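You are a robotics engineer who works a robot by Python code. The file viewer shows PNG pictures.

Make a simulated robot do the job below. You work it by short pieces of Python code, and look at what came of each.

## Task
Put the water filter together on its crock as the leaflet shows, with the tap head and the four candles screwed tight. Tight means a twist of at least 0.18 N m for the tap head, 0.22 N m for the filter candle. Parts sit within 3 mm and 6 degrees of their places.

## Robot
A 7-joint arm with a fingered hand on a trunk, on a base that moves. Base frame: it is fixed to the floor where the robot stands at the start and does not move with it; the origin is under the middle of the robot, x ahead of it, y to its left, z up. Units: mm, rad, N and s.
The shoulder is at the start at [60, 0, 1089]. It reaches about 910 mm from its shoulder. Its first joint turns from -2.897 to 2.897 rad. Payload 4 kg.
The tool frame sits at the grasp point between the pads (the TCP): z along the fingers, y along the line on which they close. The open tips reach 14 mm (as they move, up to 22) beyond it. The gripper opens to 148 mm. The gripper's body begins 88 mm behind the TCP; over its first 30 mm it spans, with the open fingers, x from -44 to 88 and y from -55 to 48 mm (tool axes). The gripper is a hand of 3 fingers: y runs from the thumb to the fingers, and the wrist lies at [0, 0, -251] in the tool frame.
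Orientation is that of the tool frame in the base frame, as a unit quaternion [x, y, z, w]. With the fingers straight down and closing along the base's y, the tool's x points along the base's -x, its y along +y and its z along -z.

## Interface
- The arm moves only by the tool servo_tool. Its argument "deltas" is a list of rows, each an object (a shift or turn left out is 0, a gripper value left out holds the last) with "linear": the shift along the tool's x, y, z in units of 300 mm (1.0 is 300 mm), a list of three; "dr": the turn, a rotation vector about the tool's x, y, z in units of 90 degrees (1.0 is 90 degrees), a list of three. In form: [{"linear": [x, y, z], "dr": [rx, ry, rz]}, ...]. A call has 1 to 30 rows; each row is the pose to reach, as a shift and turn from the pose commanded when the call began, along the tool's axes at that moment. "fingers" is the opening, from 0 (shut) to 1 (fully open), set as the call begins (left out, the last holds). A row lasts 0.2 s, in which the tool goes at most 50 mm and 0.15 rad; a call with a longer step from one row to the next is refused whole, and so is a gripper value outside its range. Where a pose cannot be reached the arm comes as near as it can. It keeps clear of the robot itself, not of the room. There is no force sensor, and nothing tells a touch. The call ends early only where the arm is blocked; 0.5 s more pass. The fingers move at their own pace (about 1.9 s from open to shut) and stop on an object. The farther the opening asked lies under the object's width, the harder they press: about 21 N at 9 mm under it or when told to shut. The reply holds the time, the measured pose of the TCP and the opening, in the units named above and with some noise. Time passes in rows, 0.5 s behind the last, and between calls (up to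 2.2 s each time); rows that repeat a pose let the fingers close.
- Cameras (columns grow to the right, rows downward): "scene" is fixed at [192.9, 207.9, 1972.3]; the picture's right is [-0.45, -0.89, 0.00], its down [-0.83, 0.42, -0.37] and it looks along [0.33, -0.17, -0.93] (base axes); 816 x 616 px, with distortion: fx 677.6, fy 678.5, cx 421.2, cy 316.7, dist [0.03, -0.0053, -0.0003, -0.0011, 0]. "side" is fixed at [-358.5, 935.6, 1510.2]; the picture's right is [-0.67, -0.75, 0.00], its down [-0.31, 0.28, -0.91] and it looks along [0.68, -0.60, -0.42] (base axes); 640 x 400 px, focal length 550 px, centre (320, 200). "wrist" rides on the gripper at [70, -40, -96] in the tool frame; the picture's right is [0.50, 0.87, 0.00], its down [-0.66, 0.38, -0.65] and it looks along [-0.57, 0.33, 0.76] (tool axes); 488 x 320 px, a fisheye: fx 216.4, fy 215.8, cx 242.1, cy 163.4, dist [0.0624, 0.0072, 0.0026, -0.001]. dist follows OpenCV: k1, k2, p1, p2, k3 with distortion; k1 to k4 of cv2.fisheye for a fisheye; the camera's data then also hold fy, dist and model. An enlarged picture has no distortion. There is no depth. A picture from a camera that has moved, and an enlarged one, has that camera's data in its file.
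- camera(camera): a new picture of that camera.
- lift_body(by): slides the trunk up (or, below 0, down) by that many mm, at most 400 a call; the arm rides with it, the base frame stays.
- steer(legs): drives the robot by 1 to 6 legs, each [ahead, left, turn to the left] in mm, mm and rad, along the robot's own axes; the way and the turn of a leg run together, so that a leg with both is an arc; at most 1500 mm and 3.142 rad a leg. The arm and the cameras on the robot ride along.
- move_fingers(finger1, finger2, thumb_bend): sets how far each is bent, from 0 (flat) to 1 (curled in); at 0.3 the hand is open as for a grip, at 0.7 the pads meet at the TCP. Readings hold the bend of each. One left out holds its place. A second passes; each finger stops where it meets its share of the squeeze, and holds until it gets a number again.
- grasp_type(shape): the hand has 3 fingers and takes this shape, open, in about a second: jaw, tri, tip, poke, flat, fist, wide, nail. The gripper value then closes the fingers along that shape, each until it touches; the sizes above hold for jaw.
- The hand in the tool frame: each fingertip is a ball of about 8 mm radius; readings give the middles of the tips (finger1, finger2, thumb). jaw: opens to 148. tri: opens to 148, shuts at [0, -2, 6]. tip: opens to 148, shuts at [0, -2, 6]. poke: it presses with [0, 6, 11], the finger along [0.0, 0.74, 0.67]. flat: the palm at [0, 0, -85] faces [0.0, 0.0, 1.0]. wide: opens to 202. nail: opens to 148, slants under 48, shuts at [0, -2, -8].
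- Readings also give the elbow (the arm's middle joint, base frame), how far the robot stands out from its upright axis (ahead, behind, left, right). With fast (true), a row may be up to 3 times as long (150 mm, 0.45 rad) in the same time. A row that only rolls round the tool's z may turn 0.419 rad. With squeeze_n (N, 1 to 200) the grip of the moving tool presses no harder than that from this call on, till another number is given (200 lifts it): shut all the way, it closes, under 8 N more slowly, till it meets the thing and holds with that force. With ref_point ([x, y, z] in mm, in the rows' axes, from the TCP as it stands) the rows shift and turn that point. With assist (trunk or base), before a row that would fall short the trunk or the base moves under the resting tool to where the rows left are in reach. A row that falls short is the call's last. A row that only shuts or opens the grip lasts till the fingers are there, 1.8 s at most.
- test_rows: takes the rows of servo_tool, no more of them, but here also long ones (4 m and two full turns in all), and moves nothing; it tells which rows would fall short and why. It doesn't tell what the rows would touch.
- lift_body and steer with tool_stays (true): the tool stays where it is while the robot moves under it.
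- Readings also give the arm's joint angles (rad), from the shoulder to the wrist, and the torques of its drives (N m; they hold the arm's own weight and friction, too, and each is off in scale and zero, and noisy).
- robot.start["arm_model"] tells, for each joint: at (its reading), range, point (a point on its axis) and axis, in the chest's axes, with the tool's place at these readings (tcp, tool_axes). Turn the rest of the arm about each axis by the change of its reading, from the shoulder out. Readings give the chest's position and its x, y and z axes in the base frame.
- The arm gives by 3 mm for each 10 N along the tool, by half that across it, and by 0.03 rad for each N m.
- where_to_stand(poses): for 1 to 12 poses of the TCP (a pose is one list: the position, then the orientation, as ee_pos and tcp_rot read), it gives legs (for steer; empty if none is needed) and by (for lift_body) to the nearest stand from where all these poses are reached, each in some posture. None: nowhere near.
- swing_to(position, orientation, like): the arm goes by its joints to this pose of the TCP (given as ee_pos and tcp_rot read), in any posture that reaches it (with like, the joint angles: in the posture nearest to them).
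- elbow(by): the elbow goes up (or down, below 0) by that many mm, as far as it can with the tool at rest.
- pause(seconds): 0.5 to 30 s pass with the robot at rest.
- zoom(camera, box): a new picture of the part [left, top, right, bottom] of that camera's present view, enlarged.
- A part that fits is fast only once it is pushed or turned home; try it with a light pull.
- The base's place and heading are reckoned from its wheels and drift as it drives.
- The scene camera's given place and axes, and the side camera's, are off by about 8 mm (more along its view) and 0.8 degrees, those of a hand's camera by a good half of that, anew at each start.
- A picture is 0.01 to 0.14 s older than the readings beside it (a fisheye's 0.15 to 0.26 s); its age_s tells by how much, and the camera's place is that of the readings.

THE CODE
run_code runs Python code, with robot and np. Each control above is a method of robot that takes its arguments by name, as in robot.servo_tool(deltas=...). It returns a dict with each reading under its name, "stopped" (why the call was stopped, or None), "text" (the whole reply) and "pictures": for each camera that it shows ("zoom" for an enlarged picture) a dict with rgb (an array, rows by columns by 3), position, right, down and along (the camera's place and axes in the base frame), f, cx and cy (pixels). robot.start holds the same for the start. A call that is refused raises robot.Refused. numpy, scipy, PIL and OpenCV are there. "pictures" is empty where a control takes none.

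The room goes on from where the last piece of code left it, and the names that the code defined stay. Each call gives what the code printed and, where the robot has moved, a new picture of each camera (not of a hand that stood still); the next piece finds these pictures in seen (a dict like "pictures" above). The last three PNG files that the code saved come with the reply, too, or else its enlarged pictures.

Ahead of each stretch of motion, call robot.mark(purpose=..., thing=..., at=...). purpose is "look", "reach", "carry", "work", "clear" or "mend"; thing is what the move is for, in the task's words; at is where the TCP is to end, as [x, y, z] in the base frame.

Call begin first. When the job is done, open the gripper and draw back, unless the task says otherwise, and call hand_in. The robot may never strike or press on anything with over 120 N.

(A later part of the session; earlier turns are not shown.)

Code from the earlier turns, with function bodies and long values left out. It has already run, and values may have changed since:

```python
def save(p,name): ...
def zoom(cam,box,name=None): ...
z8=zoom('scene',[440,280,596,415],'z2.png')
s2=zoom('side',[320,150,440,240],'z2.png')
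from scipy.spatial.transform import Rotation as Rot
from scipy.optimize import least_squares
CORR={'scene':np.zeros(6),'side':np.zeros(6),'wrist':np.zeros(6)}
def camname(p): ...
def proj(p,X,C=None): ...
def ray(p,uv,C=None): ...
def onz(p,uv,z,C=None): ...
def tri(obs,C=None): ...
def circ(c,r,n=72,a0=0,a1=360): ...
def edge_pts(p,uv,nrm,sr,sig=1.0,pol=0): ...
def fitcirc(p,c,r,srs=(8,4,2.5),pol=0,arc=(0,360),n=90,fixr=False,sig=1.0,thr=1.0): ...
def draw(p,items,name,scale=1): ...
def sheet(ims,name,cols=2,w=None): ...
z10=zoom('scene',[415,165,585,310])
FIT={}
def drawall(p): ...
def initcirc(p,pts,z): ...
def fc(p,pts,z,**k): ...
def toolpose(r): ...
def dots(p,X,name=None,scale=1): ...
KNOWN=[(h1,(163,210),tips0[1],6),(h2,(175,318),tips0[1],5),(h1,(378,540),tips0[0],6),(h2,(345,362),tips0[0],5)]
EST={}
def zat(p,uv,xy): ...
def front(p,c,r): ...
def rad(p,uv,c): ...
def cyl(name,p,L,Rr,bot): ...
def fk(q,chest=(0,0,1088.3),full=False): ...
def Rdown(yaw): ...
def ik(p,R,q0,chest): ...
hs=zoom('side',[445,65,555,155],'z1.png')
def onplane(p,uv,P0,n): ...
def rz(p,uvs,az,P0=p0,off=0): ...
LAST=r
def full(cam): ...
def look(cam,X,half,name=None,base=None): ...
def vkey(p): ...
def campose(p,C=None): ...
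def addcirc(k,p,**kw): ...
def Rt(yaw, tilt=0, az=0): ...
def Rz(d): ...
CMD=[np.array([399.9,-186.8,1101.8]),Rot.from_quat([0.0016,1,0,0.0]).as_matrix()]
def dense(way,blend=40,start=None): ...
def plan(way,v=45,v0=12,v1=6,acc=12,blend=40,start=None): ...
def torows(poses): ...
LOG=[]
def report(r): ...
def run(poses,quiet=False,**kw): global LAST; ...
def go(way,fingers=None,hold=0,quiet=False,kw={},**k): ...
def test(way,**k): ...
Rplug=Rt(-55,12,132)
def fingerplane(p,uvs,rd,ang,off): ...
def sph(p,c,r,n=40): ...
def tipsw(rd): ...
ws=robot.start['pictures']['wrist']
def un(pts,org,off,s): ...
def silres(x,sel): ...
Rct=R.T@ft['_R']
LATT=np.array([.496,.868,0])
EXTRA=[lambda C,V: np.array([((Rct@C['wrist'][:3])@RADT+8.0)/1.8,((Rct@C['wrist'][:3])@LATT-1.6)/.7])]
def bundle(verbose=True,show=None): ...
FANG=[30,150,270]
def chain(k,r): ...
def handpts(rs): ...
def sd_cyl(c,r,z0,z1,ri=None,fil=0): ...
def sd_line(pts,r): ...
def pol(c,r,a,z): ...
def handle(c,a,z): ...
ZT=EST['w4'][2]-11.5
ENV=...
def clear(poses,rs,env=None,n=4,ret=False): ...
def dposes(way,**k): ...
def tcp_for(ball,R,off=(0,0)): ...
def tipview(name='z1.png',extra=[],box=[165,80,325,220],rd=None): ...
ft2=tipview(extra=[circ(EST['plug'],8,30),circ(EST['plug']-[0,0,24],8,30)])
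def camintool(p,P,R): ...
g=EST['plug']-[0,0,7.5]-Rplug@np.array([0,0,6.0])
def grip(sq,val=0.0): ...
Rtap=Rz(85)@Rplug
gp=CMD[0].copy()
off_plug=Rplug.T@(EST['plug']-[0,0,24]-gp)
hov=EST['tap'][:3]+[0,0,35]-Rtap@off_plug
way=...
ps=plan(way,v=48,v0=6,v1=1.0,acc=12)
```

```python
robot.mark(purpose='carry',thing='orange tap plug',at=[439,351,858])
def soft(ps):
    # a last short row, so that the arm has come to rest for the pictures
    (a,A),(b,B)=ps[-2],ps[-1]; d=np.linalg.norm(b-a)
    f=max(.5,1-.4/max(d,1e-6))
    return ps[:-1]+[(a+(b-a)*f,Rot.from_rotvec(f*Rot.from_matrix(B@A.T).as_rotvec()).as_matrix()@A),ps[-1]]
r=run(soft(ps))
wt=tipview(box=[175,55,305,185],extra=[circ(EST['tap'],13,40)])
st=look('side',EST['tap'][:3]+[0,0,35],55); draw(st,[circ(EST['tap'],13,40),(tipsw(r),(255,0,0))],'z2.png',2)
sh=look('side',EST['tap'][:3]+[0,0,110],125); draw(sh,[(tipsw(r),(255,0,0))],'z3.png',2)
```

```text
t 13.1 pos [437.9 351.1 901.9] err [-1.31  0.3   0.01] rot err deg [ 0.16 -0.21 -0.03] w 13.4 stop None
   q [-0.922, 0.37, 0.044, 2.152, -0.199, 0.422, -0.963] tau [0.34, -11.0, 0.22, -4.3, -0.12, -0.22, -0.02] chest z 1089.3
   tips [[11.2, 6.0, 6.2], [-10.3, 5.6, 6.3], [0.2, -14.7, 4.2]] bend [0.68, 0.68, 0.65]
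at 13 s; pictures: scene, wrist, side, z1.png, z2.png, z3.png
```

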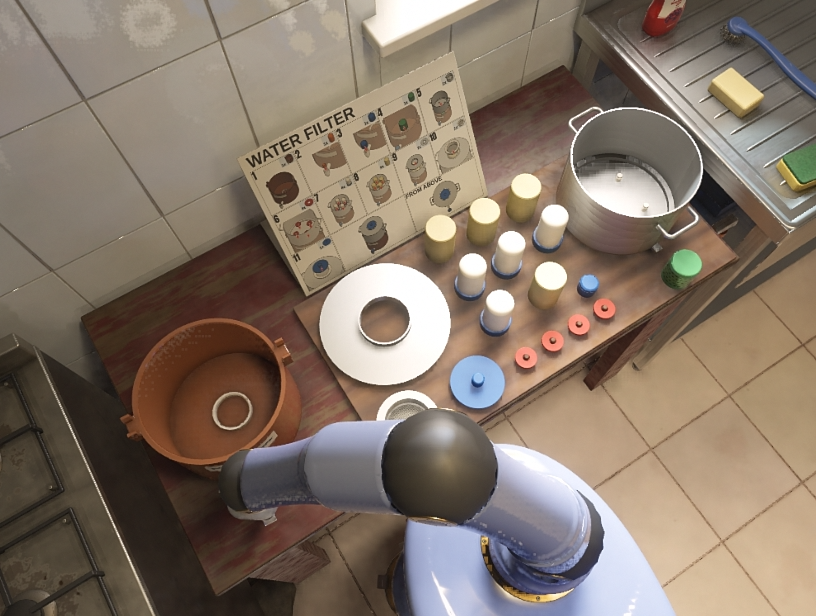

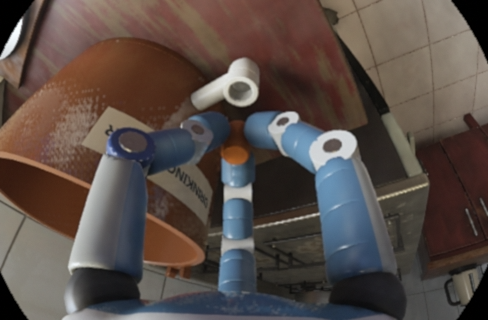

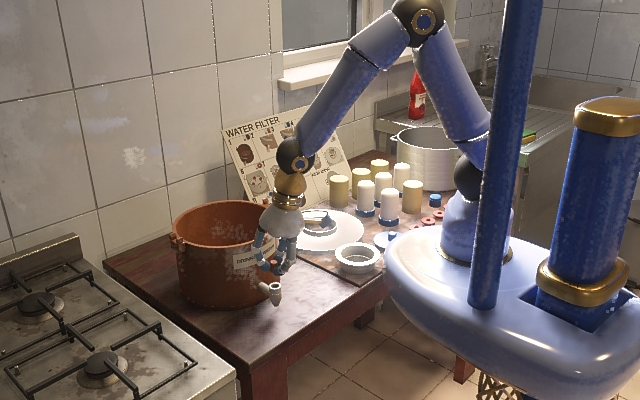

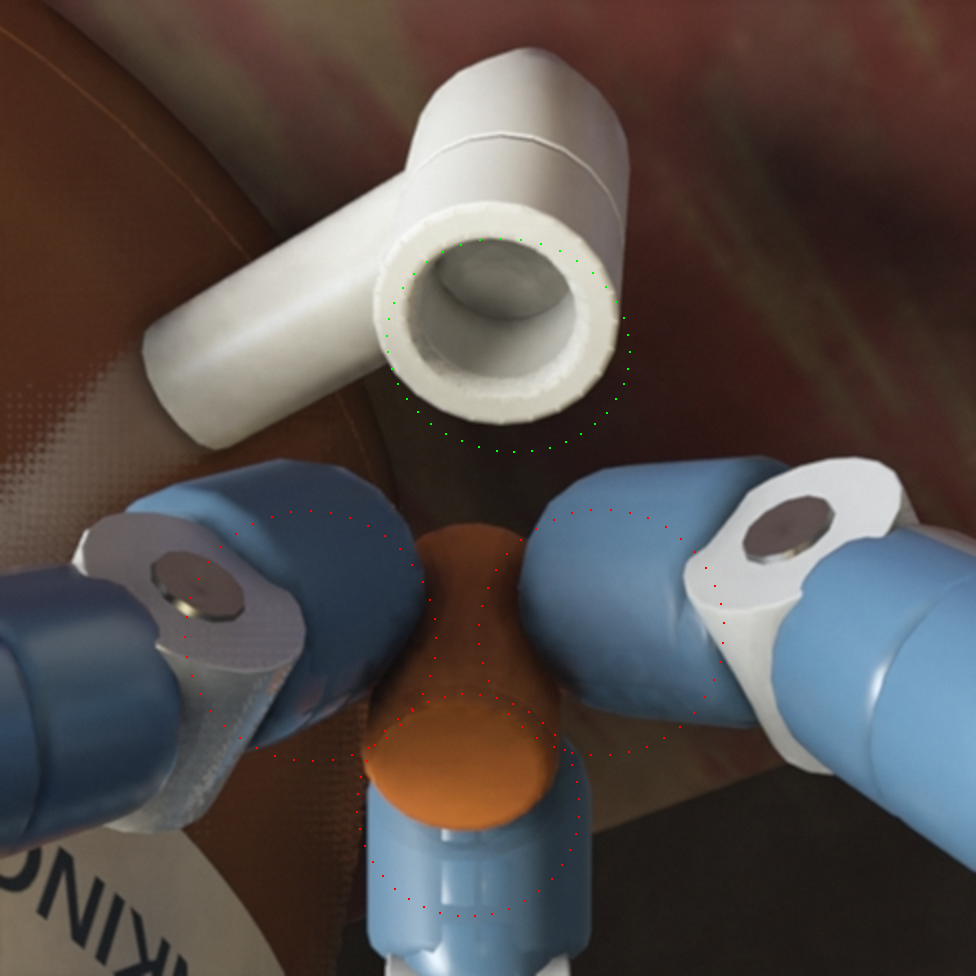

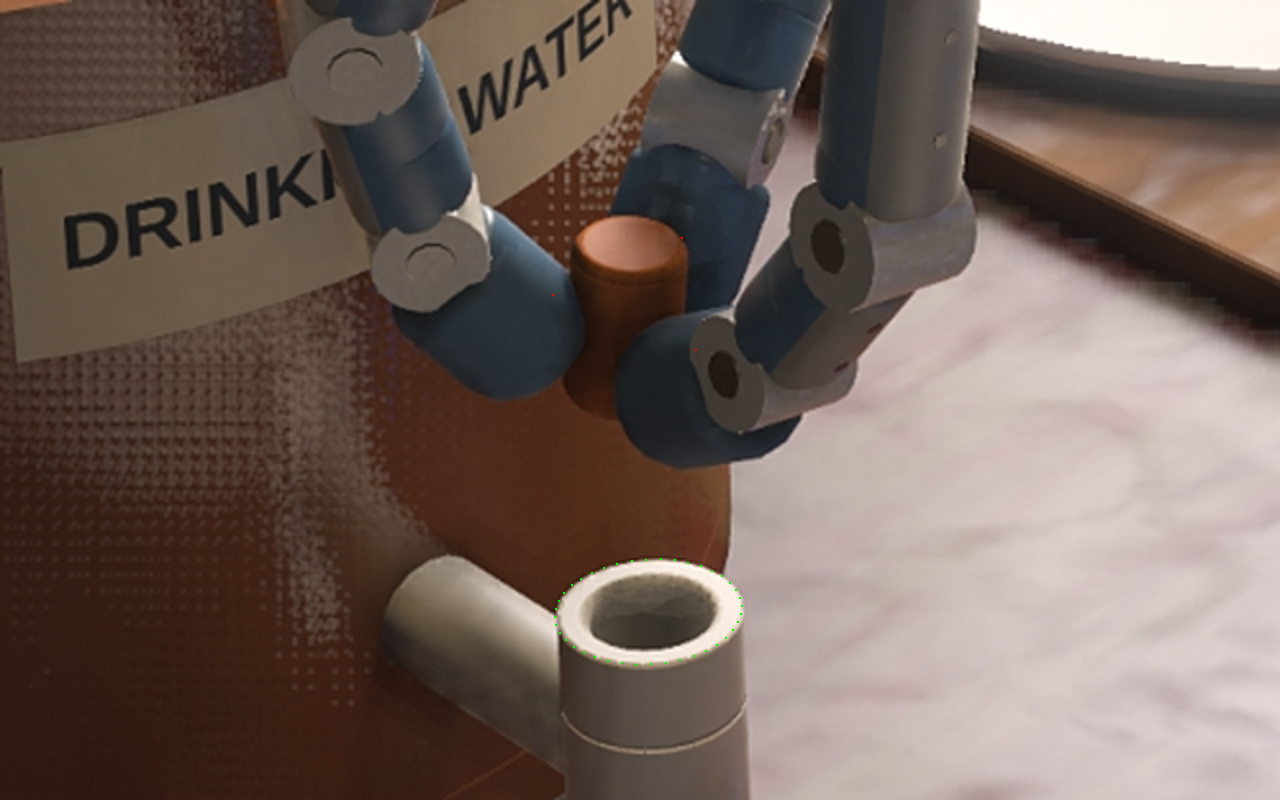

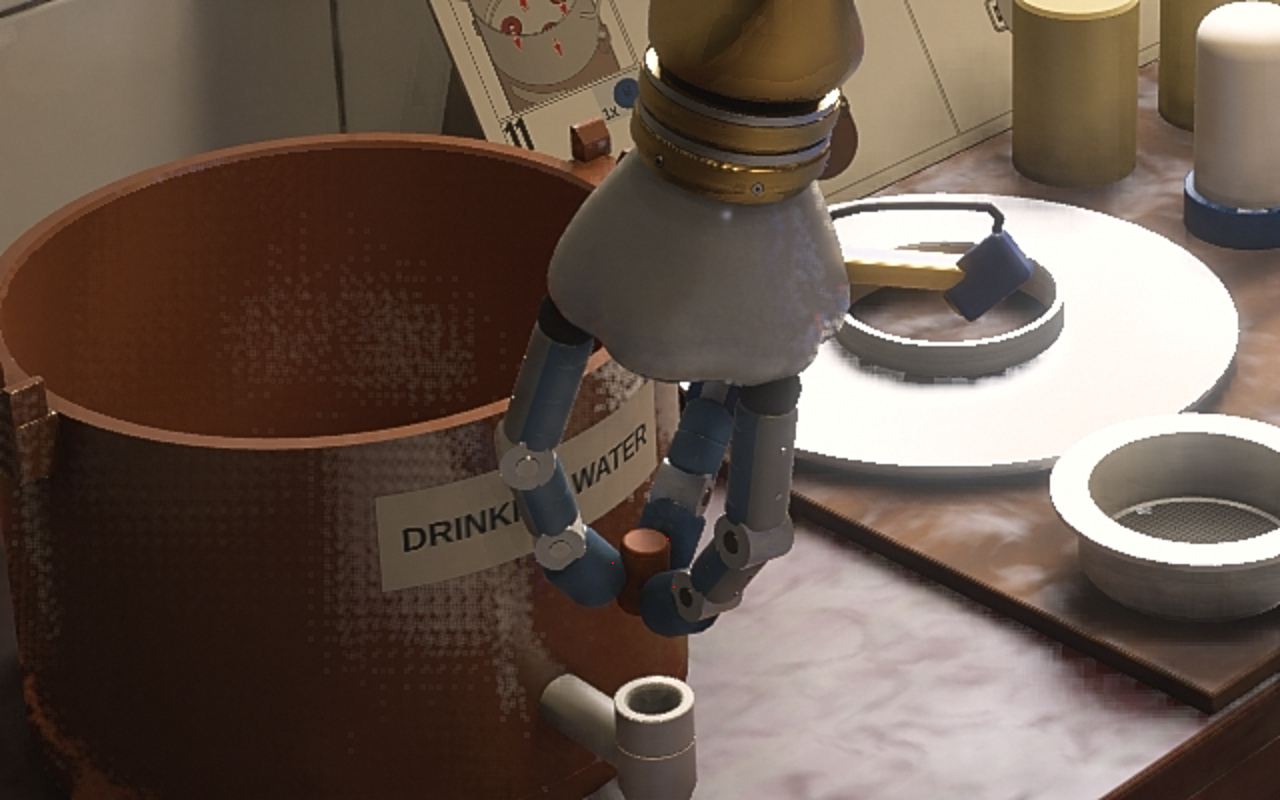

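```python
RD3=LAST
ftap=fc(wt,np.array([(374,312),(618,312),(497,202),(497,424)])/2,EST['tap'][2],pol=-1,srs=(2.5,2)); FIT['tap'].append(ftap); print(ftap['c'],ftap['r'],ftap['frac'])
wcr=zoom('wrist',[0,120,210,290]); 
KNOWN.clear()   # the reported tip points are not the centres of the visible tips
bundle(show=['w4','plug','head','tap','crock','green'])
print('view',CORR[wt['_k']][:3],np.degrees(CORR[wt['_k']][3:]))
def h2(p): return (np.array(p,float)+.5)/2-.5
top,e=tri([(wt,h2((461,766))),(st,h2((630,243)))]); print('plug top',top,e)
# silhouette points of the plug's side, and of its lower rim
def cylres(x,obs):
    c=x[:3]; a=np.array([x[3],x[4],1]); a/=np.linalg.norm(a); R=[]
    for p,kind,uv in obs:
        o,d=ray(p,h2(uv))
        if kind=='side':
            n=np.cross(d,a); n/=np.linalg.norm(n,axis=1)[:,None]; R.append(np.abs(n@(c-o))-x[5])
        elif kind=='bot':
            b=c-a*x[6]; X=o+d*(((b-o)@a)/(d@a))[:,None]; R.append((np.linalg.norm(X-b,axis=1)-x[5]+.5)*.6)
        else:
            R.append(np.cross(d[0],c-o))
    R.append([(x[6]-24)/2]); return np.concatenate(R)
obs=[(wt,'top',[(461,766)]),(st,'top',[(630,243)]),(wt,'side',[(365,745),(372,700),(559,745),(558,705)]),(st,'side',[(571,268),(688,265),(686,305),(563,378)]),
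     (wt,'bot',[(472,523),(430,534),(515,535)]),(st,'bot',[(578,407),(610,418)])]
s=least_squares(cylres,[*top,0,0,8,24],args=(obs,)); print(s.x,np.round(s.fun,2))
a=np.array([s.x[3],s.x[4],1]); a/=np.linalg.norm(a); pb=s.x[:3]-a*s.x[6]; print('plug bottom',pb,'minus tap',pb-EST['tap'][:3],'tilt deg',np.degrees(s.x[3:5]))
# visible tips
def ballfit(obs,c0,r0=10.2):
    def f(x): return np.concatenate([np.linalg.norm(np.cross(ray(p,h2(uv))[1],x[:3]-campose(p)[0]),axis=1)-x[3] for p,uv in obs]+[[(x[3]-r0)*.5]])
    s=least_squares(f,[*c0,r0]); return s.x,np.sqrt(np.mean(s.fun**2))
P,R=toolpose(RD3); T=tipsw(RD3)
for k,obs in ((0,[(wt,[(600,470),(555,500),(525,555),(520,610),(545,665)]),(st,[(650,323),(620,355),(616,400),(640,448),(690,467)])]),):
    x,e=ballfit(obs,T[k]); print('tip',k,R.T@(x[:3]-P),x[3],e,'reported',RD3['fingertips'][k],'world',x[:3])
x,e=ballfit([(st,[(565,268),(583,320),(570,365),(535,392),(495,399)]),(wt,[(368,800),(591,800),(575,750)])],T[1]); print('tip 1',R.T@(x[:3]-P),x[3],e,RD3['fingertips'][1],x[:3])
print('J f2',fingerplane(st,h2([(357,70),(433,265)]),RD3,150,10.5),'J f1',fingerplane(st,h2([(827,246),(723,374)]),RD3,30,10.5))
print('J f1 wrist',fingerplane(wt,h2([(790,530)]),RD3,30,10.5),'thumb',fingerplane(wt,h2([(198,587)]),RD3,270,10.5))
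```

```text
[439.53 347.46 844.52] 12.96212901413764 0.9888888888888889
cost 56.1 wrist offset in tool [-5.92  4.66  1.5 ]
scene [ 5.38  1.19 12.78] [ 0.71  0.29 -0.08] sd [1.84 2.29 2.69] [0.1  0.08 0.09]
side [2.67 5.32 2.8 ] [-0.09 -0.03  0.17] sd [2.17 3.04 2.35] [0.05 0.09 0.06]
wrist [1.07 4.66 6.01] [ 0.63 -0.2  -0.23] sd [0.59 2.41 2.25] [0.09 0.11 0.1 ]
w4 [ 478.66 -333.01  796.5    19.88] [0.85 0.83 3.39 0.05]
crock [608.79 355.64 934.49 117.88] [1.34 1.19 3.29 0.27]
tap [440.81 348.42 842.62  12.98] [1.07 1.03 3.37 0.07]
head [ 531.72 -328.63  814.52] [1.03 0.94 3.42]
plug [ 488.74 -432.5   808.04] [1.05 1.06 3.43]
green [ 475.74 -494.21  846.13] [1.23 1.62 3.7 ]
view [0.04 0.27 0.14] [ 0.05 -0.02  0.02]
plug top [438.45 350.46 904.05] [0.1, 0.1]
[438.34 350.32 904.17  -0.1   -0.07   7.75  23.66] [ 0.02 -0.03 -0.02 -0.12  0.03 -0.19 -0.03  0.   -0.01 -0.18  0.1   0.13  0.39 -0.16 -0.15 -0.11 -0.3   0.1   0.06 -0.17]
plug bottom [440.57 352.07 880.68] minus tap [-0.23  3.65 38.06] tilt deg [-5.46 -4.27]
tip 0 [14.41  7.97 10.5 ] 10.433841177923032 0.10614271843244494 reported [11.2, 6.0, 6.2] world [423.46 352.33 888.81]
tip 1 [-13.03   7.7   11.  ] 10.400209203486199 0.11135426316499061 [-10.3, 5.6, 6.3] [446.95 365.5  894.1 ]
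J f2 [[ 43.75 -35.06]
 [ 28.84  -4.77]] J f1 [[ 46.5  -35.78]
 [ 32.7   -6.13]]
J f1 wrist [[30.54 -8.09]] thumb [[ 26.03 -11.83]]
at 13 s; pictures: 081_zoom.png
```

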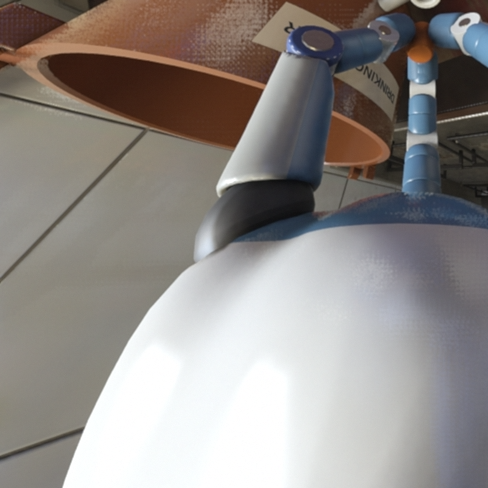

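```python
EXTRA[:]=[lambda C,V: np.array([((Rct@C['wrist'][:3])[2]-1.5)/.1,((Rct@C['wrist'][:3])@LATT-1.4)/.7])]
def align(a):
    a=np.array(a,float); a/=np.linalg.norm(a); v=np.cross(a,[0,0,1.]); s=np.linalg.norm(v)
    return Rot.from_rotvec(v/max(s,1e-12)*np.arcsin(s)).as_matrix()
def moved(pt,target,dR=np.eye(3),base=None):
    # the tool pose that brings the carried point pt to target, turned by dR about it
    P,R=base or CMD
    return np.array(target,float)+dR@(P-np.array(pt,float)), dR@R
dR=align(a); tgt=moved(pb,EST['tap'][:3]+[0,0,5],dR)
way=[(tgt[0]+[0,0,12],tgt[1],10),tgt]
clear(dposes(way),15)
r=run(soft(plan(way,v=14,v0=4,v1=1.5,acc=4)))
wt2=tipview(box=[190,75,290,175],extra=[circ(EST['tap'],13,40)])
st2=look('side',EST['tap'][:3]+[0,0,12],40); draw(st2,[circ(EST['tap'],13,40),(circ(EST['tap'][:3]+[0,0,5],7.75,24),(0,255,255)),(circ(EST['tap'][:3]+[0,0,28.7],7.0,24),(0,255,255))],'z2.png',2)
draw(wt2,[circ(EST['tap'],13,40),(circ(EST['tap'][:3]+[0,0,5],7.75,24),(0,255,255)),(circ(EST['tap'][:3]+[0,0,28.7],7.0,24),(0,255,255))],'z1.png',2)
```

```text
[(20.1, 'crock', 'box', 60), (65.6, 'tray', 'f0d', 60), (403.8, 'c4', 'cam', 60), (423.0, 'w1', 'cam', 60)]
t 14.9 pos [441.1 350.3 871.1] err [-0.36  1.57  2.2 ] rot err deg [0.16 0.01 0.04] w 13.5 stop None
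   q [-0.848, 0.497, 0.094, 2.056, -0.145, 0.51, -1.045] tau [-0.34, -12.18, 0.43, -4.0, -0.09, -0.12, 0.02] chest z 1089.3
   tips [[11.2, 6.0, 6.2], [-10.3, 5.6, 6.3], [0.2, -14.7, 4.2]] bend [0.68, 0.68, 0.65]
at 15 s; pictures: scene, wrist, side, z2.png, z1.png
```

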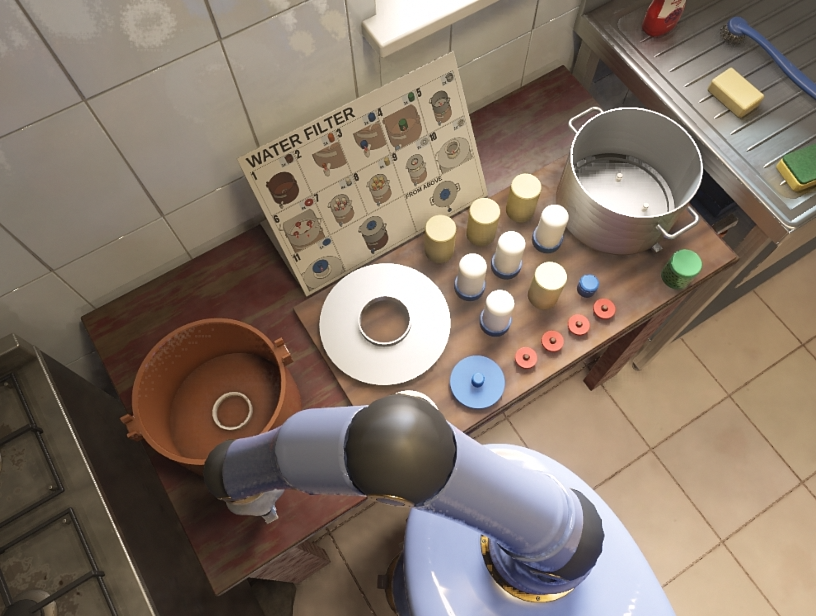

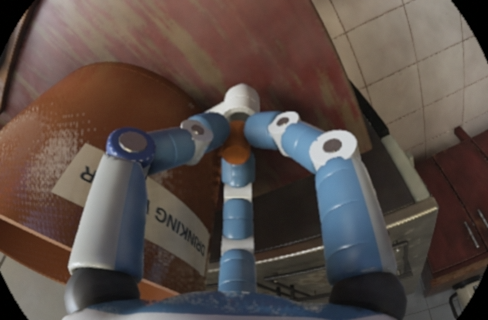

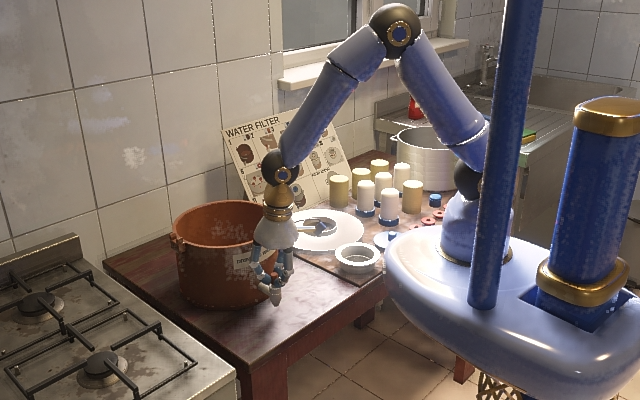

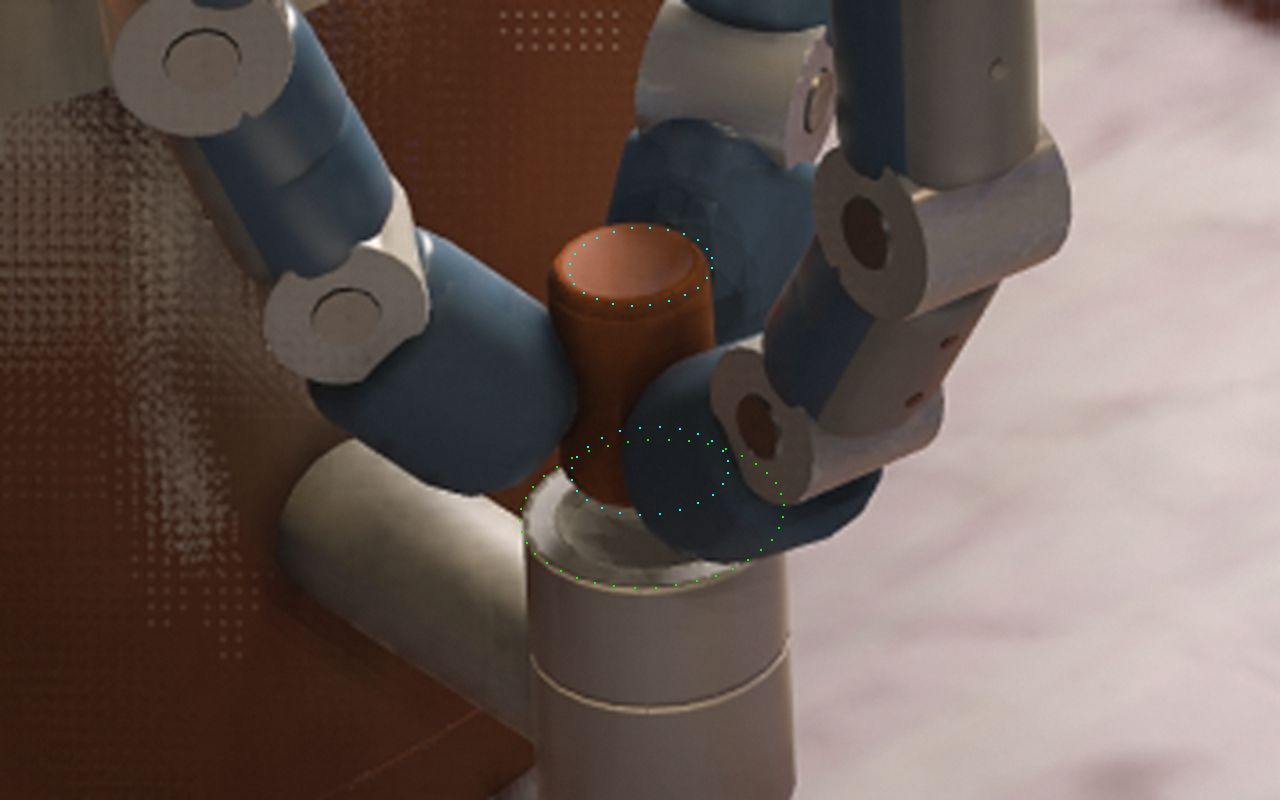

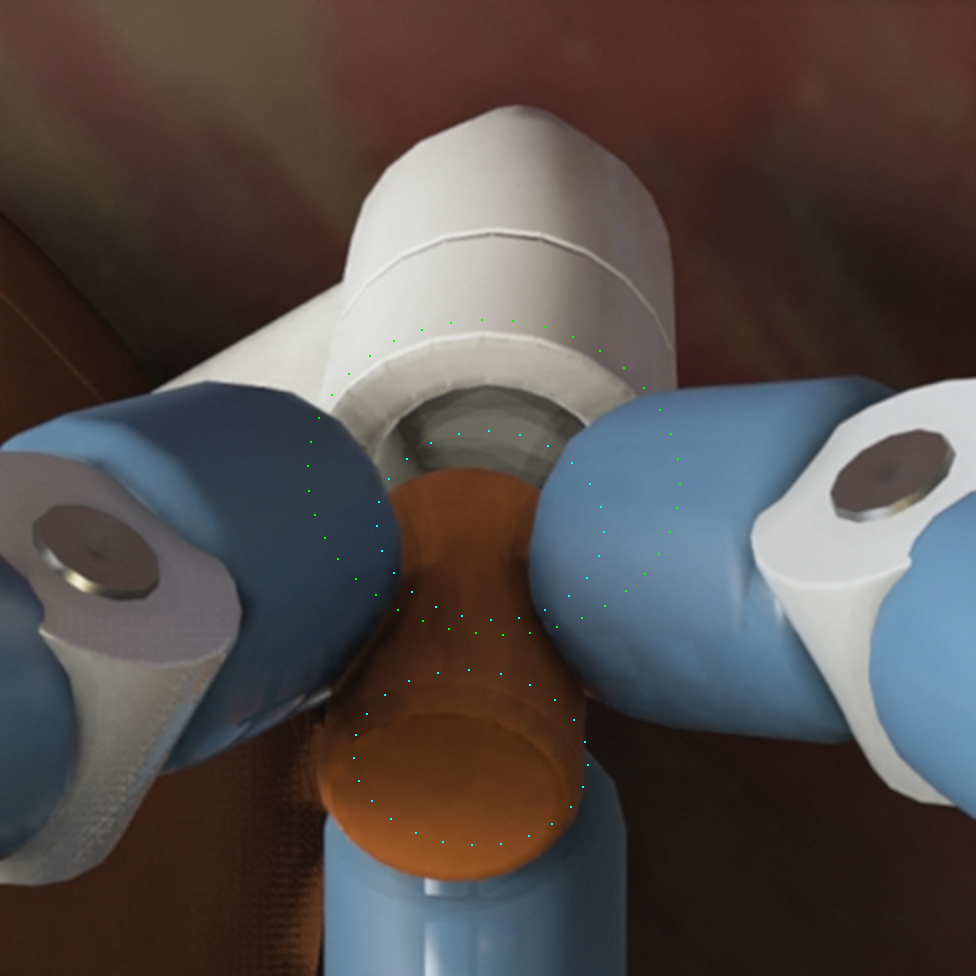

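```python
def fixview(p,fits,verbose=True):
    # shift this wrist view so that the fitted circles (fit, true centre and radius) fall in place
    campose(p); k=p['_k']
    def f(v):
        C=dict(CORR); C[k]=np.r_[v[:3],v[3:]]; R=[v[:3]/.8,v[3:]/.0015]
        for ft,e in fits:
            X=onz(ft['p'],ft['E'],e[2],C); R.append((np.hypot(X[:,0]-e[0],X[:,1]-e[1])-e[3])/(.1*np.sqrt(len(X)/5)))
        return np.concatenate(R)
    s=least_squares(f,np.zeros(6),x_scale=[1,1,1,.002,.002,.002]); CORR[k]=s.x
    if verbose: print('view fix',s.x[:3],np.degrees(s.x[3:]))
fixview(wt2,[(dict(p=wt2,E=h2([(333,409),(393,356),(440,339),(487,333),(535,341),(585,358),(635,394)])),EST['tap'])])
top,e=tri([(wt2,h2((451,793))),(st2,h2((631,262)))]); print(top-EST['tap'][:3],e)
print('by readings',toolpose(LAST)[0]+toolpose(LAST)[1]@(toolpose(RD3)[1].T@(s.x[:3]-toolpose(RD3)[0]))-EST['tap'][:3])
for c,R,rd in LOG[-2:]:
    a_,b_=fk(np.array(rd['joint angles']),rd['chest position']); print(a_-c,np.array(rd['ee_pos'])-c,rd['chest position'],np.degrees(Rot.from_matrix(b_@R.T).as_rotvec()))
```

```text
view fix [-0.44 -0.69 -0.31] [-0.02  0.01 -0.  ]
[ 1.4   0.34 28.88] [0.2, 0.2]
by readings [ 0.95  1.27 30.75]
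[-1.98  1.81  1.27] [-1.31  0.3   0.01] [120.8, 14.3, 1089.3] [ 0.22 -0.24  0.22]
[-1.24  0.61  1.29] [-0.36  1.57  2.2 ] [120.9, 14.3, 1089.3] [0.02 0.05 0.18]
at 15 s; pictures: none, as the robot has not moved
```

```python
P,R=CMD[0].copy(),CMD[1].copy(); d=np.array([-1.4,-.35,0])
r=run([(P+d*.7+[0,0,-1.5],R),(P+d+[0,0,-3.5],R),(P+d+[0,0,-5.5],R),(P+d+[0,0,-7.5],R),(P+d+[0,0,-8.5],R),(P+d+[0,0,-8.7],R)])
def two(X,extra,half=40,box=[190,75,290,175]):
    w=zoom('wrist',box); s_=look('side',X,half); draw(w,extra,'z1.png',2); draw(s_,extra,'z2.png',2); return w,s_
ex=[circ(EST['tap'],13,40),(circ(EST['tap'][:3]+[0,0,20.2],7.0,24),(0,255,255))]
wt3,st3=two(EST['tap'][:3]+[0,0,12],ex)
```

```text
t 16.2 pos [438.3 348.9 862. ] err [-1.76  0.52  1.8 ] rot err deg [0.16 0.01 0.04] w 13.6 stop None
   q [-0.853, 0.511, 0.093, 2.063, -0.15, 0.489, -1.037] tau [1.2, -9.92, -0.33, -3.41, -0.22, 0.0, -0.04] chest z 1089.4
   tips [[10.7, 6.1, 5.7], [-10.7, 5.0, 6.5], [0.2, -14.7, 4.2]] bend [0.68, 0.68, 0.65]
at 16 s; pictures: scene, wrist, side, z1.png, z2.png
```

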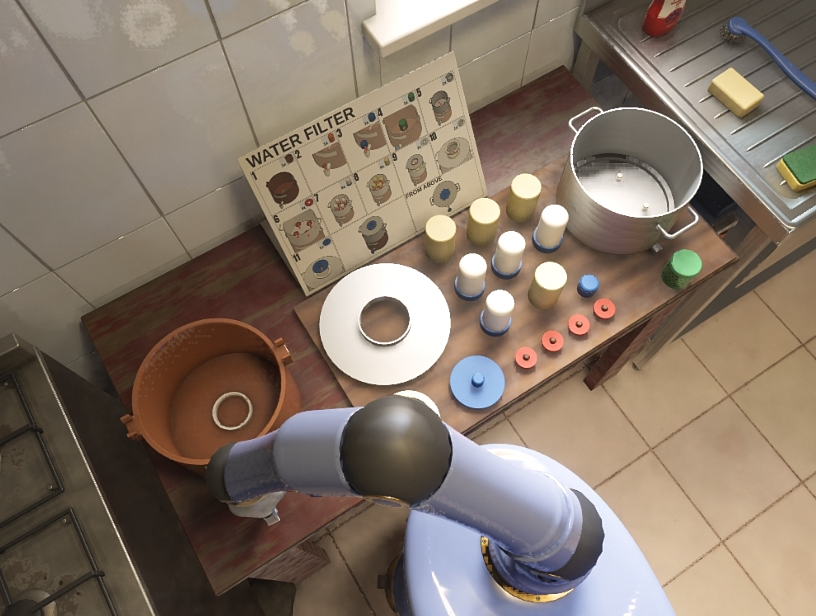

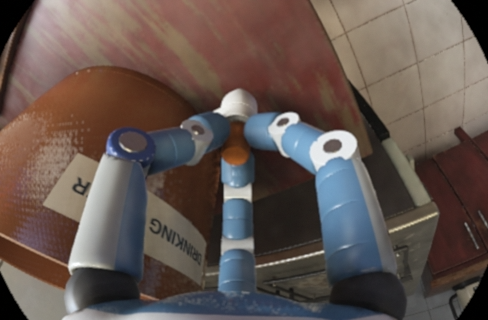

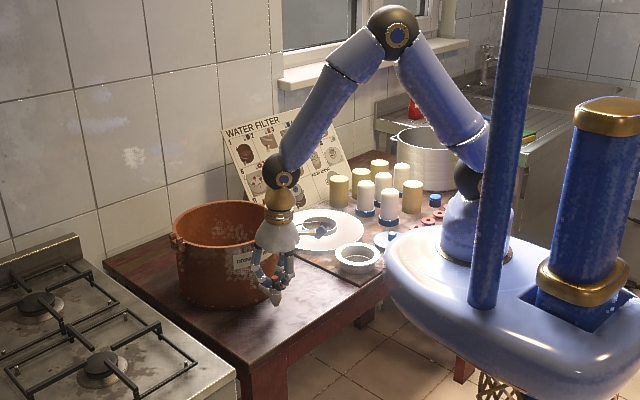

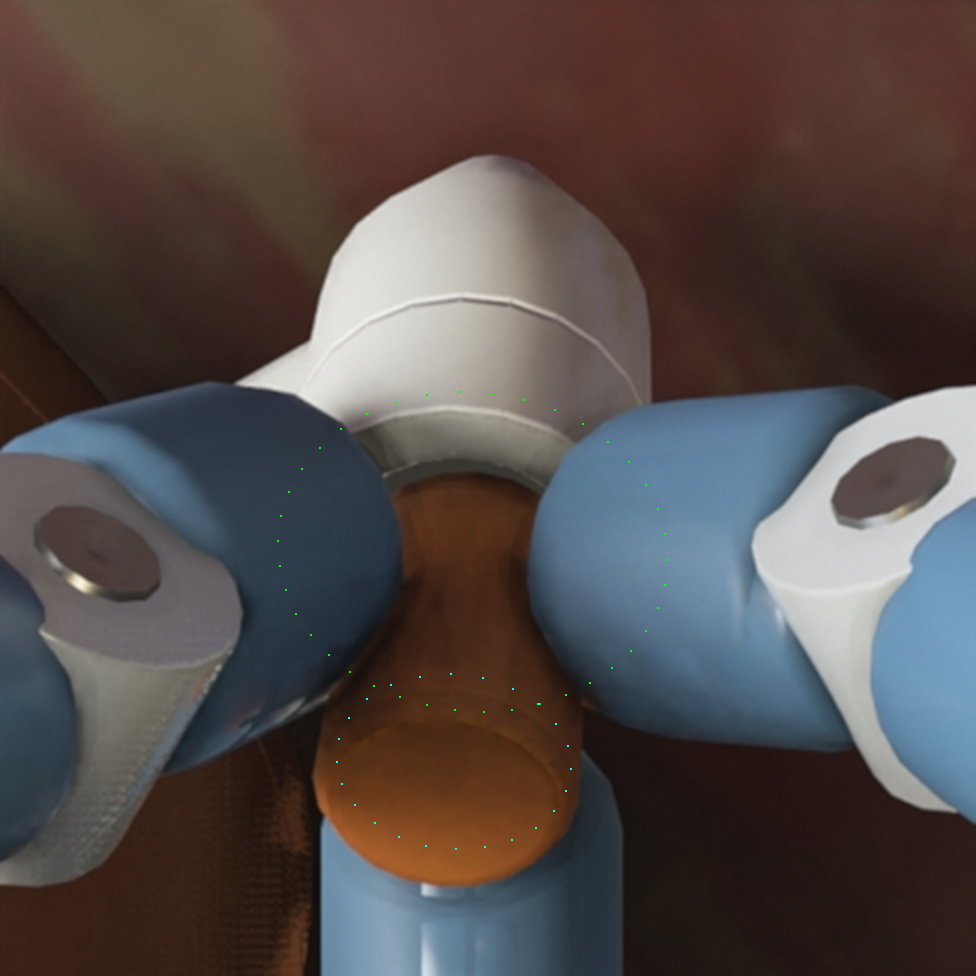

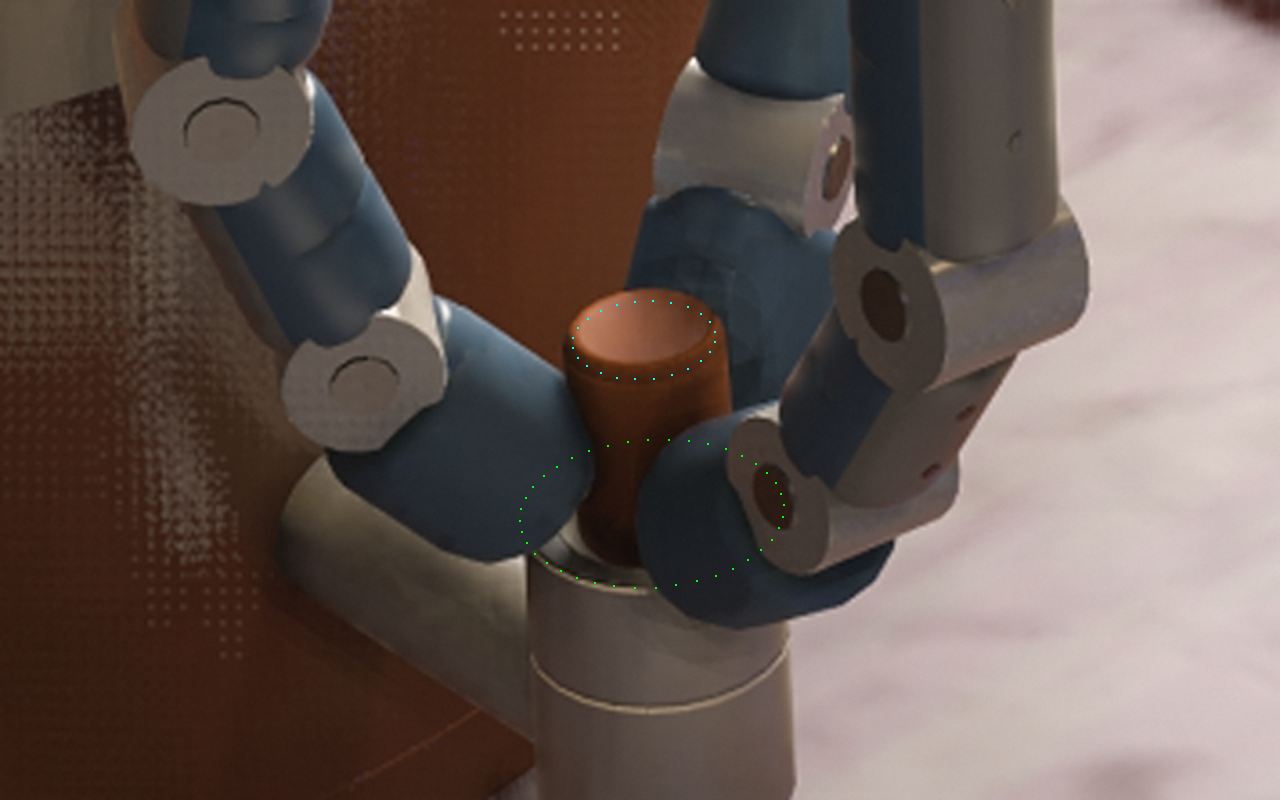

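```python
robot.mark(purpose='clear',thing='orange tap plug',at=CMD[0].round().tolist())
r=grip(9,26/148)
ex=[circ(EST['tap'],13,40)]
wt4,st4=two(EST['tap'][:3]+[0,0,12],ex)
```

```text
t 17.6 pos [439.1 349.4 859.8] err [-0.96  1.02 -0.4 ] rot err deg [ 0.05 -0.02  0.04] w 26.5 stop None
   q [-0.855, 0.515, 0.091, 2.063, -0.152, 0.483, -1.037] tau [-0.03, -12.52, 0.43, -4.12, -0.07, -0.08, 0.0] chest z 1089.3
   tips [[19.3, 10.9, 6.7], [-18.2, 9.4, 6.5], [-0.2, -21.3, 6.5]] bend [0.62, 0.63, 0.63]
at 18 s; pictures: scene, wrist, side, z1.png, z2.png
```

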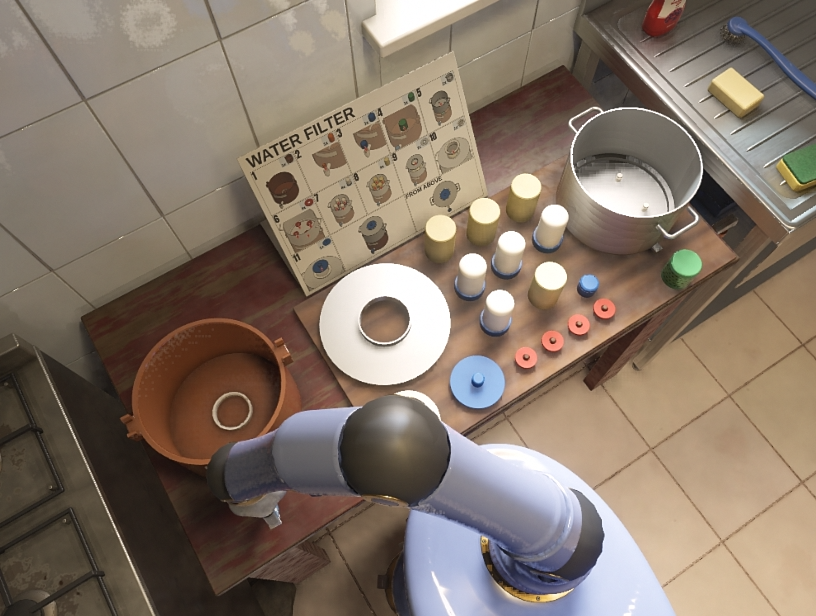

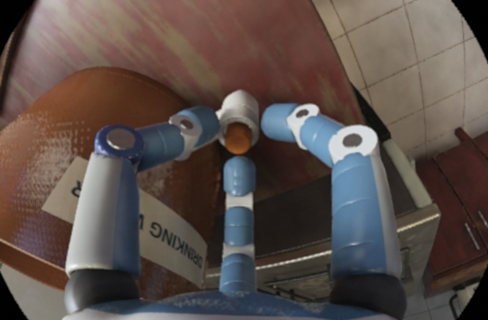

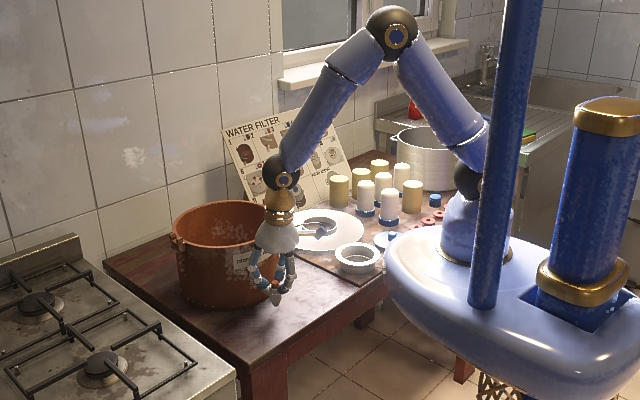

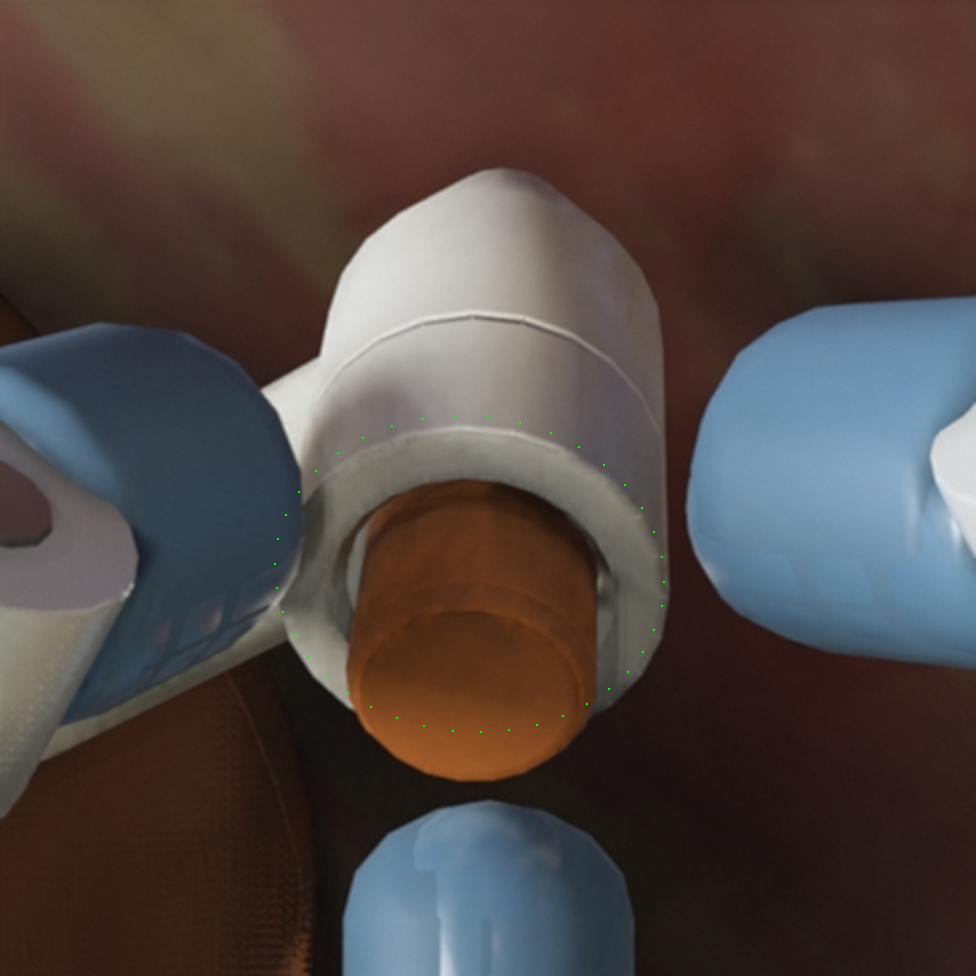

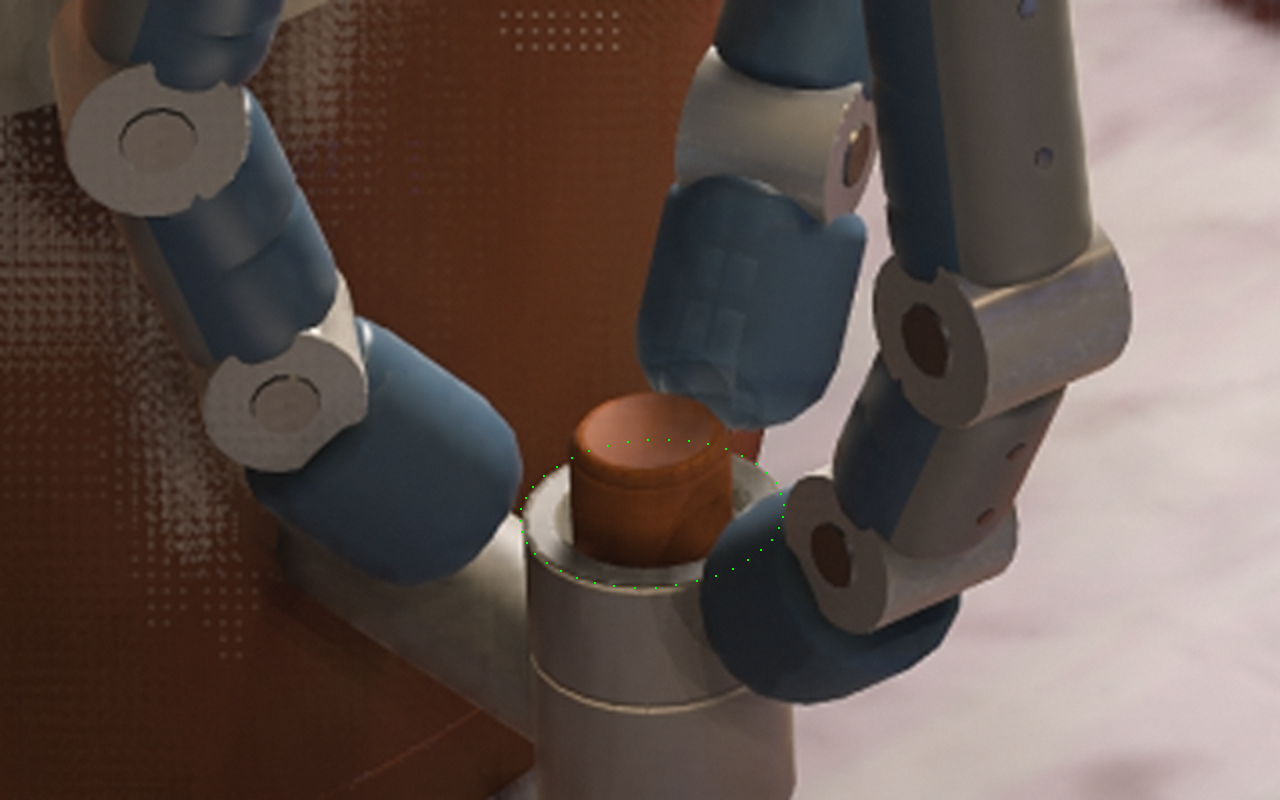

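```python
RD4=LAST
print('plug top over tap',zat(st4,h2((650,430)),EST['tap'])-EST['tap'][2])
print('r=21 J f2',fingerplane(st4,h2([(158,142),(284,403)]),RD4,150,10.5).tolist(),'J f1',fingerplane(st4,h2([(925,340),(831,555)]),RD4,30,10.5).tolist())
rd=LOG[1][2]
print('r=24 thumb',fingerplane(ft2,h2([(124,338)]),rd,270,10.5),'f1',fingerplane(ft2,h2([(830,282)]),rd,30,10.5))
sw=seen['wrist']; print('r=21 wrist J2 thumb, f1',fingerplane(sw,[(118,137),(186,124)],RD4,270,11.5).tolist(),fingerplane(sw,[(353,140),(304,113)],RD4,30,11.5).tolist())
print('open',fingerplane(ws,[(71,133),(94,86)],robot.start,270,11.5).tolist(),fingerplane(ws,[(401,134),(384,88)],robot.start,30,11.5).tolist())
print('open side',fingerplane(hs,[(196,214),(168,272)],robot.start,150,10.5).tolist(),fingerplane(hs,[(262,143),(155,300)],robot.start,150,0).tolist())
print('base',fingerplane(sh,h2([(565,315)]),RD3,150,0))
```

```text
plug top over tap 9.723388161736352
r=21 J f2 [[50.083960576594585, -36.907907992751255], [37.03322032615534, -6.304583329828405]] J f1 [[52.80970033801305, -38.20764098981518], [41.467717513397155, -7.296032552086752]]
r=24 thumb [[ 35.13 -10.98]] f1 [[41.15 -7.06]]
r=21 wrist J2 thumb, f1 [[53.24916761926746, -40.25309597179599], [33.16466808513142, -15.376517212789805]] [[51.172626357216934, -40.292456898175125], [40.13338739108294, -11.036521030198001]]
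open [[66.68748979319503, -45.57237814305861], [76.3133614352725, -15.51685062185642]] [[66.0563980806959, -45.612746221174554], [75.70244029802907, -17.955861222275818]]
open side [[67.00967329489752, -44.95624854144027], [77.8901702227546, -12.452860887832662]] [[38.64909077446549, -82.22254004388564], [83.5442086038697, 6.8096927993630425]]
base [[ 39.21 -83.65]]
at 18 s; pictures: none, as the robot has not moved
```

```python
CH_R=[8,12.7,21.3,30.5,45,82]
CH_F={'J2':([42,45,51,55.5,60.5,67],[-35.5,-35.5,-37.5,-39.5,-42,-45]),'J3':([26,30.5,39,47,57,78],[-5.5,-6,-7.5,-8.5,-10,-12.5]),'T':([11.3,16,24.6,33.7,48,84],[10.8,10.8,10.6,10.3,9.5,7])}
CH_T={'J2':([45,48,53,57,61.5,67],[-38,-38.5,-40,-41,-43,-45]),'J3':([21,25.5,33.5,42,54,78],[-10,-10.5,-12,-12.5,-12.5,-12.5]),'T':([11,15.5,24,33,47.5,84],[10,10,10,9.5,9,7])}
def chain(k,r):
    T=CH_T if k==2 else CH_F
    c=np.array([[39,-88]]+[[np.interp(r,CH_R,T[j][0]),np.interp(r,CH_R,T[j][1])] for j in ('J2','J3','T')])
    u=np.array([np.cos(np.radians(FANG[k])),np.sin(np.radians(FANG[k]))])
    return np.c_[np.outer(c[:,0],u),c[:,1]]
def handpts(rs):
    P=[];Rr=[];L=[]
    for k in range(3):
        c=chain(k,rs[k])
        for j in range(3):
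            for t in np.linspace(0,1,6): P.append(c[j]*(1-t)+c[j+1]*t); Rr.append(10.3 if (j==2 or (j==0 and t>.9) or (j==1 and t<.1)) else 9.3); L.append('f%d%s'%(k,'pmd'[j]))
    for z in np.linspace(-136,-86,6):
        for t in np.linspace(-1,1,9):
            for q in ((44,48*t),(-44,48*t),(44*t,48),(44*t,-48)): P.append((*q,z)); Rr.append(0); L.append('box')
    for q in ((70,-40,-104),(76,-44,-112),(78,-45,-122),(55,-32,-112)): P.append(q); Rr.append(17); L.append('cam')
    for z in np.linspace(-150,-250,5): P.append((0,0,z)); Rr.append(45); L.append('wrist')
    return np.array(P,float),np.array(Rr,float),np.array(L)
def rebuild():
    global ZT
    ZT=EST['w4'][2]-11.5
    for k,(pa,pb) in {'c1':((z10,(293,421)),(s2,(258,150))),'c2':((z10,(457,327)),(s2,(337,112))),'c3':((z10,(640,215)),(s2,(418,72))),'c4':((z8,(327,102)),(s2,(364,186)))}.items(): EST[k]=tri([pa,pb])[0]
    E={'tray':lambda X:np.maximum(X[...,2]-ZT,X[...,1]-190),'pot':sd_cyl(EST['pot'],118,ZT,EST['pot'][2],115),'h1':handle(EST['pot'],186,EST['pot'][2]-30),'h2':handle(EST['pot'],6,EST['pot'][2]-30),
     'green':sd_cyl(EST['green'],28,ZT,EST['green'][2]),'head':sd_cyl(EST['head'],18,ZT,EST['head'][2]),'crock':sd_cyl(EST['crock'],118,770,EST['crock'][2],111),
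     'cap':sd_cyl(EST['cap'],49,ZT,EST['cap'][2]),'knob':sd_cyl(EST['knob'],11,ZT,EST['knob'][2]),'strainer':sd_cyl(EST['strainer'],55,ZT,EST['strainer'][2]),'lid':sd_cyl(EST['lid'],121,ZT,EST['lid'][2]),
     'tap':sd_cyl(EST['tap'],13,800,EST['tap'][2]),'pipe':sd_line([EST['tap'][:3]-[0,0,27],EST['tap'][:3]+[55,2,-27]],10)}
    for k in ('sl1','sl2','sl3','sl4'): E[k]=sd_cyl(EST[k],29,ZT,EST[k][2])
    for k in ('w1','w2','w3','w4'): E[k]=sd_cyl(EST[k],20,ZT,EST[k][2])
    for k in ('c1','c2','c3','c4'): E[k]=sd_cyl(EST[k],25,ZT,ZT+98,fil=8)
    ENV.clear(); ENV.update(E)
rebuild(); print(ZT,[EST[k] for k in ('c1','c2','c3','c4')])
Rh=Rdown(-25); gh=EST['head']+[0,0,-10+10.5]
P,R=CMD
way=[(P+[-2,0,45],R,20),((455,250,950),Rdown(20),70),((500,-200,975),Rdown(-18),90),(gh+[0,0,110],Rh,60),(gh,Rh)]
clear(dposes(way)[3:],33,n=6)
robot.mark(purpose='reach',thing='tap head',at=gh.round().tolist())
r=run(soft(plan(way,v=48,v0=8,v1=2,acc=11)),fingers=50/148)
ex=[circ(EST['head'],14.7,30),circ(EST['head']-[0,0,30],18,30)]
wh=tipview(extra=ex)
```

```text
785.0039809734105 [array([ 634.71, -131.53,  879.09]), array([ 642.01, -215.08,  880.28]), array([ 654.94, -313.72,  879.1 ]), array([ 549.34, -138.61,  879.72])]
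[(7.2, 'head', 'f2d', 57), (7.8, 'crock', 'f1d', 4), (9.6, 'tray', 'f0d', 57), (16.3, 'w3', 'f0d', 57), (17.9, 'w4', 'f0d', 57), (24.4, 'pot', 'box', 55)]
t 22.4 pos [ 532.3 -328.1  815.8] err [0.58 0.53 0.78] rot err deg [ 0.09 -0.14 -0.07] w 50.2 stop None
   q [0.489, 0.827, -0.389, 1.698, 0.449, 0.705, -2.246] tau [0.29, -15.63, -1.88, -4.28, -0.03, -0.06, -0.04] chest z 1088.1
   tips [[28.3, 15.2, 6.3], [-28.5, 16.1, 6.2], [-0.4, -33.6, 5.6]] bend [0.57, 0.57, 0.56]
at 22 s; pictures: scene, wrist, side, z1.png
```

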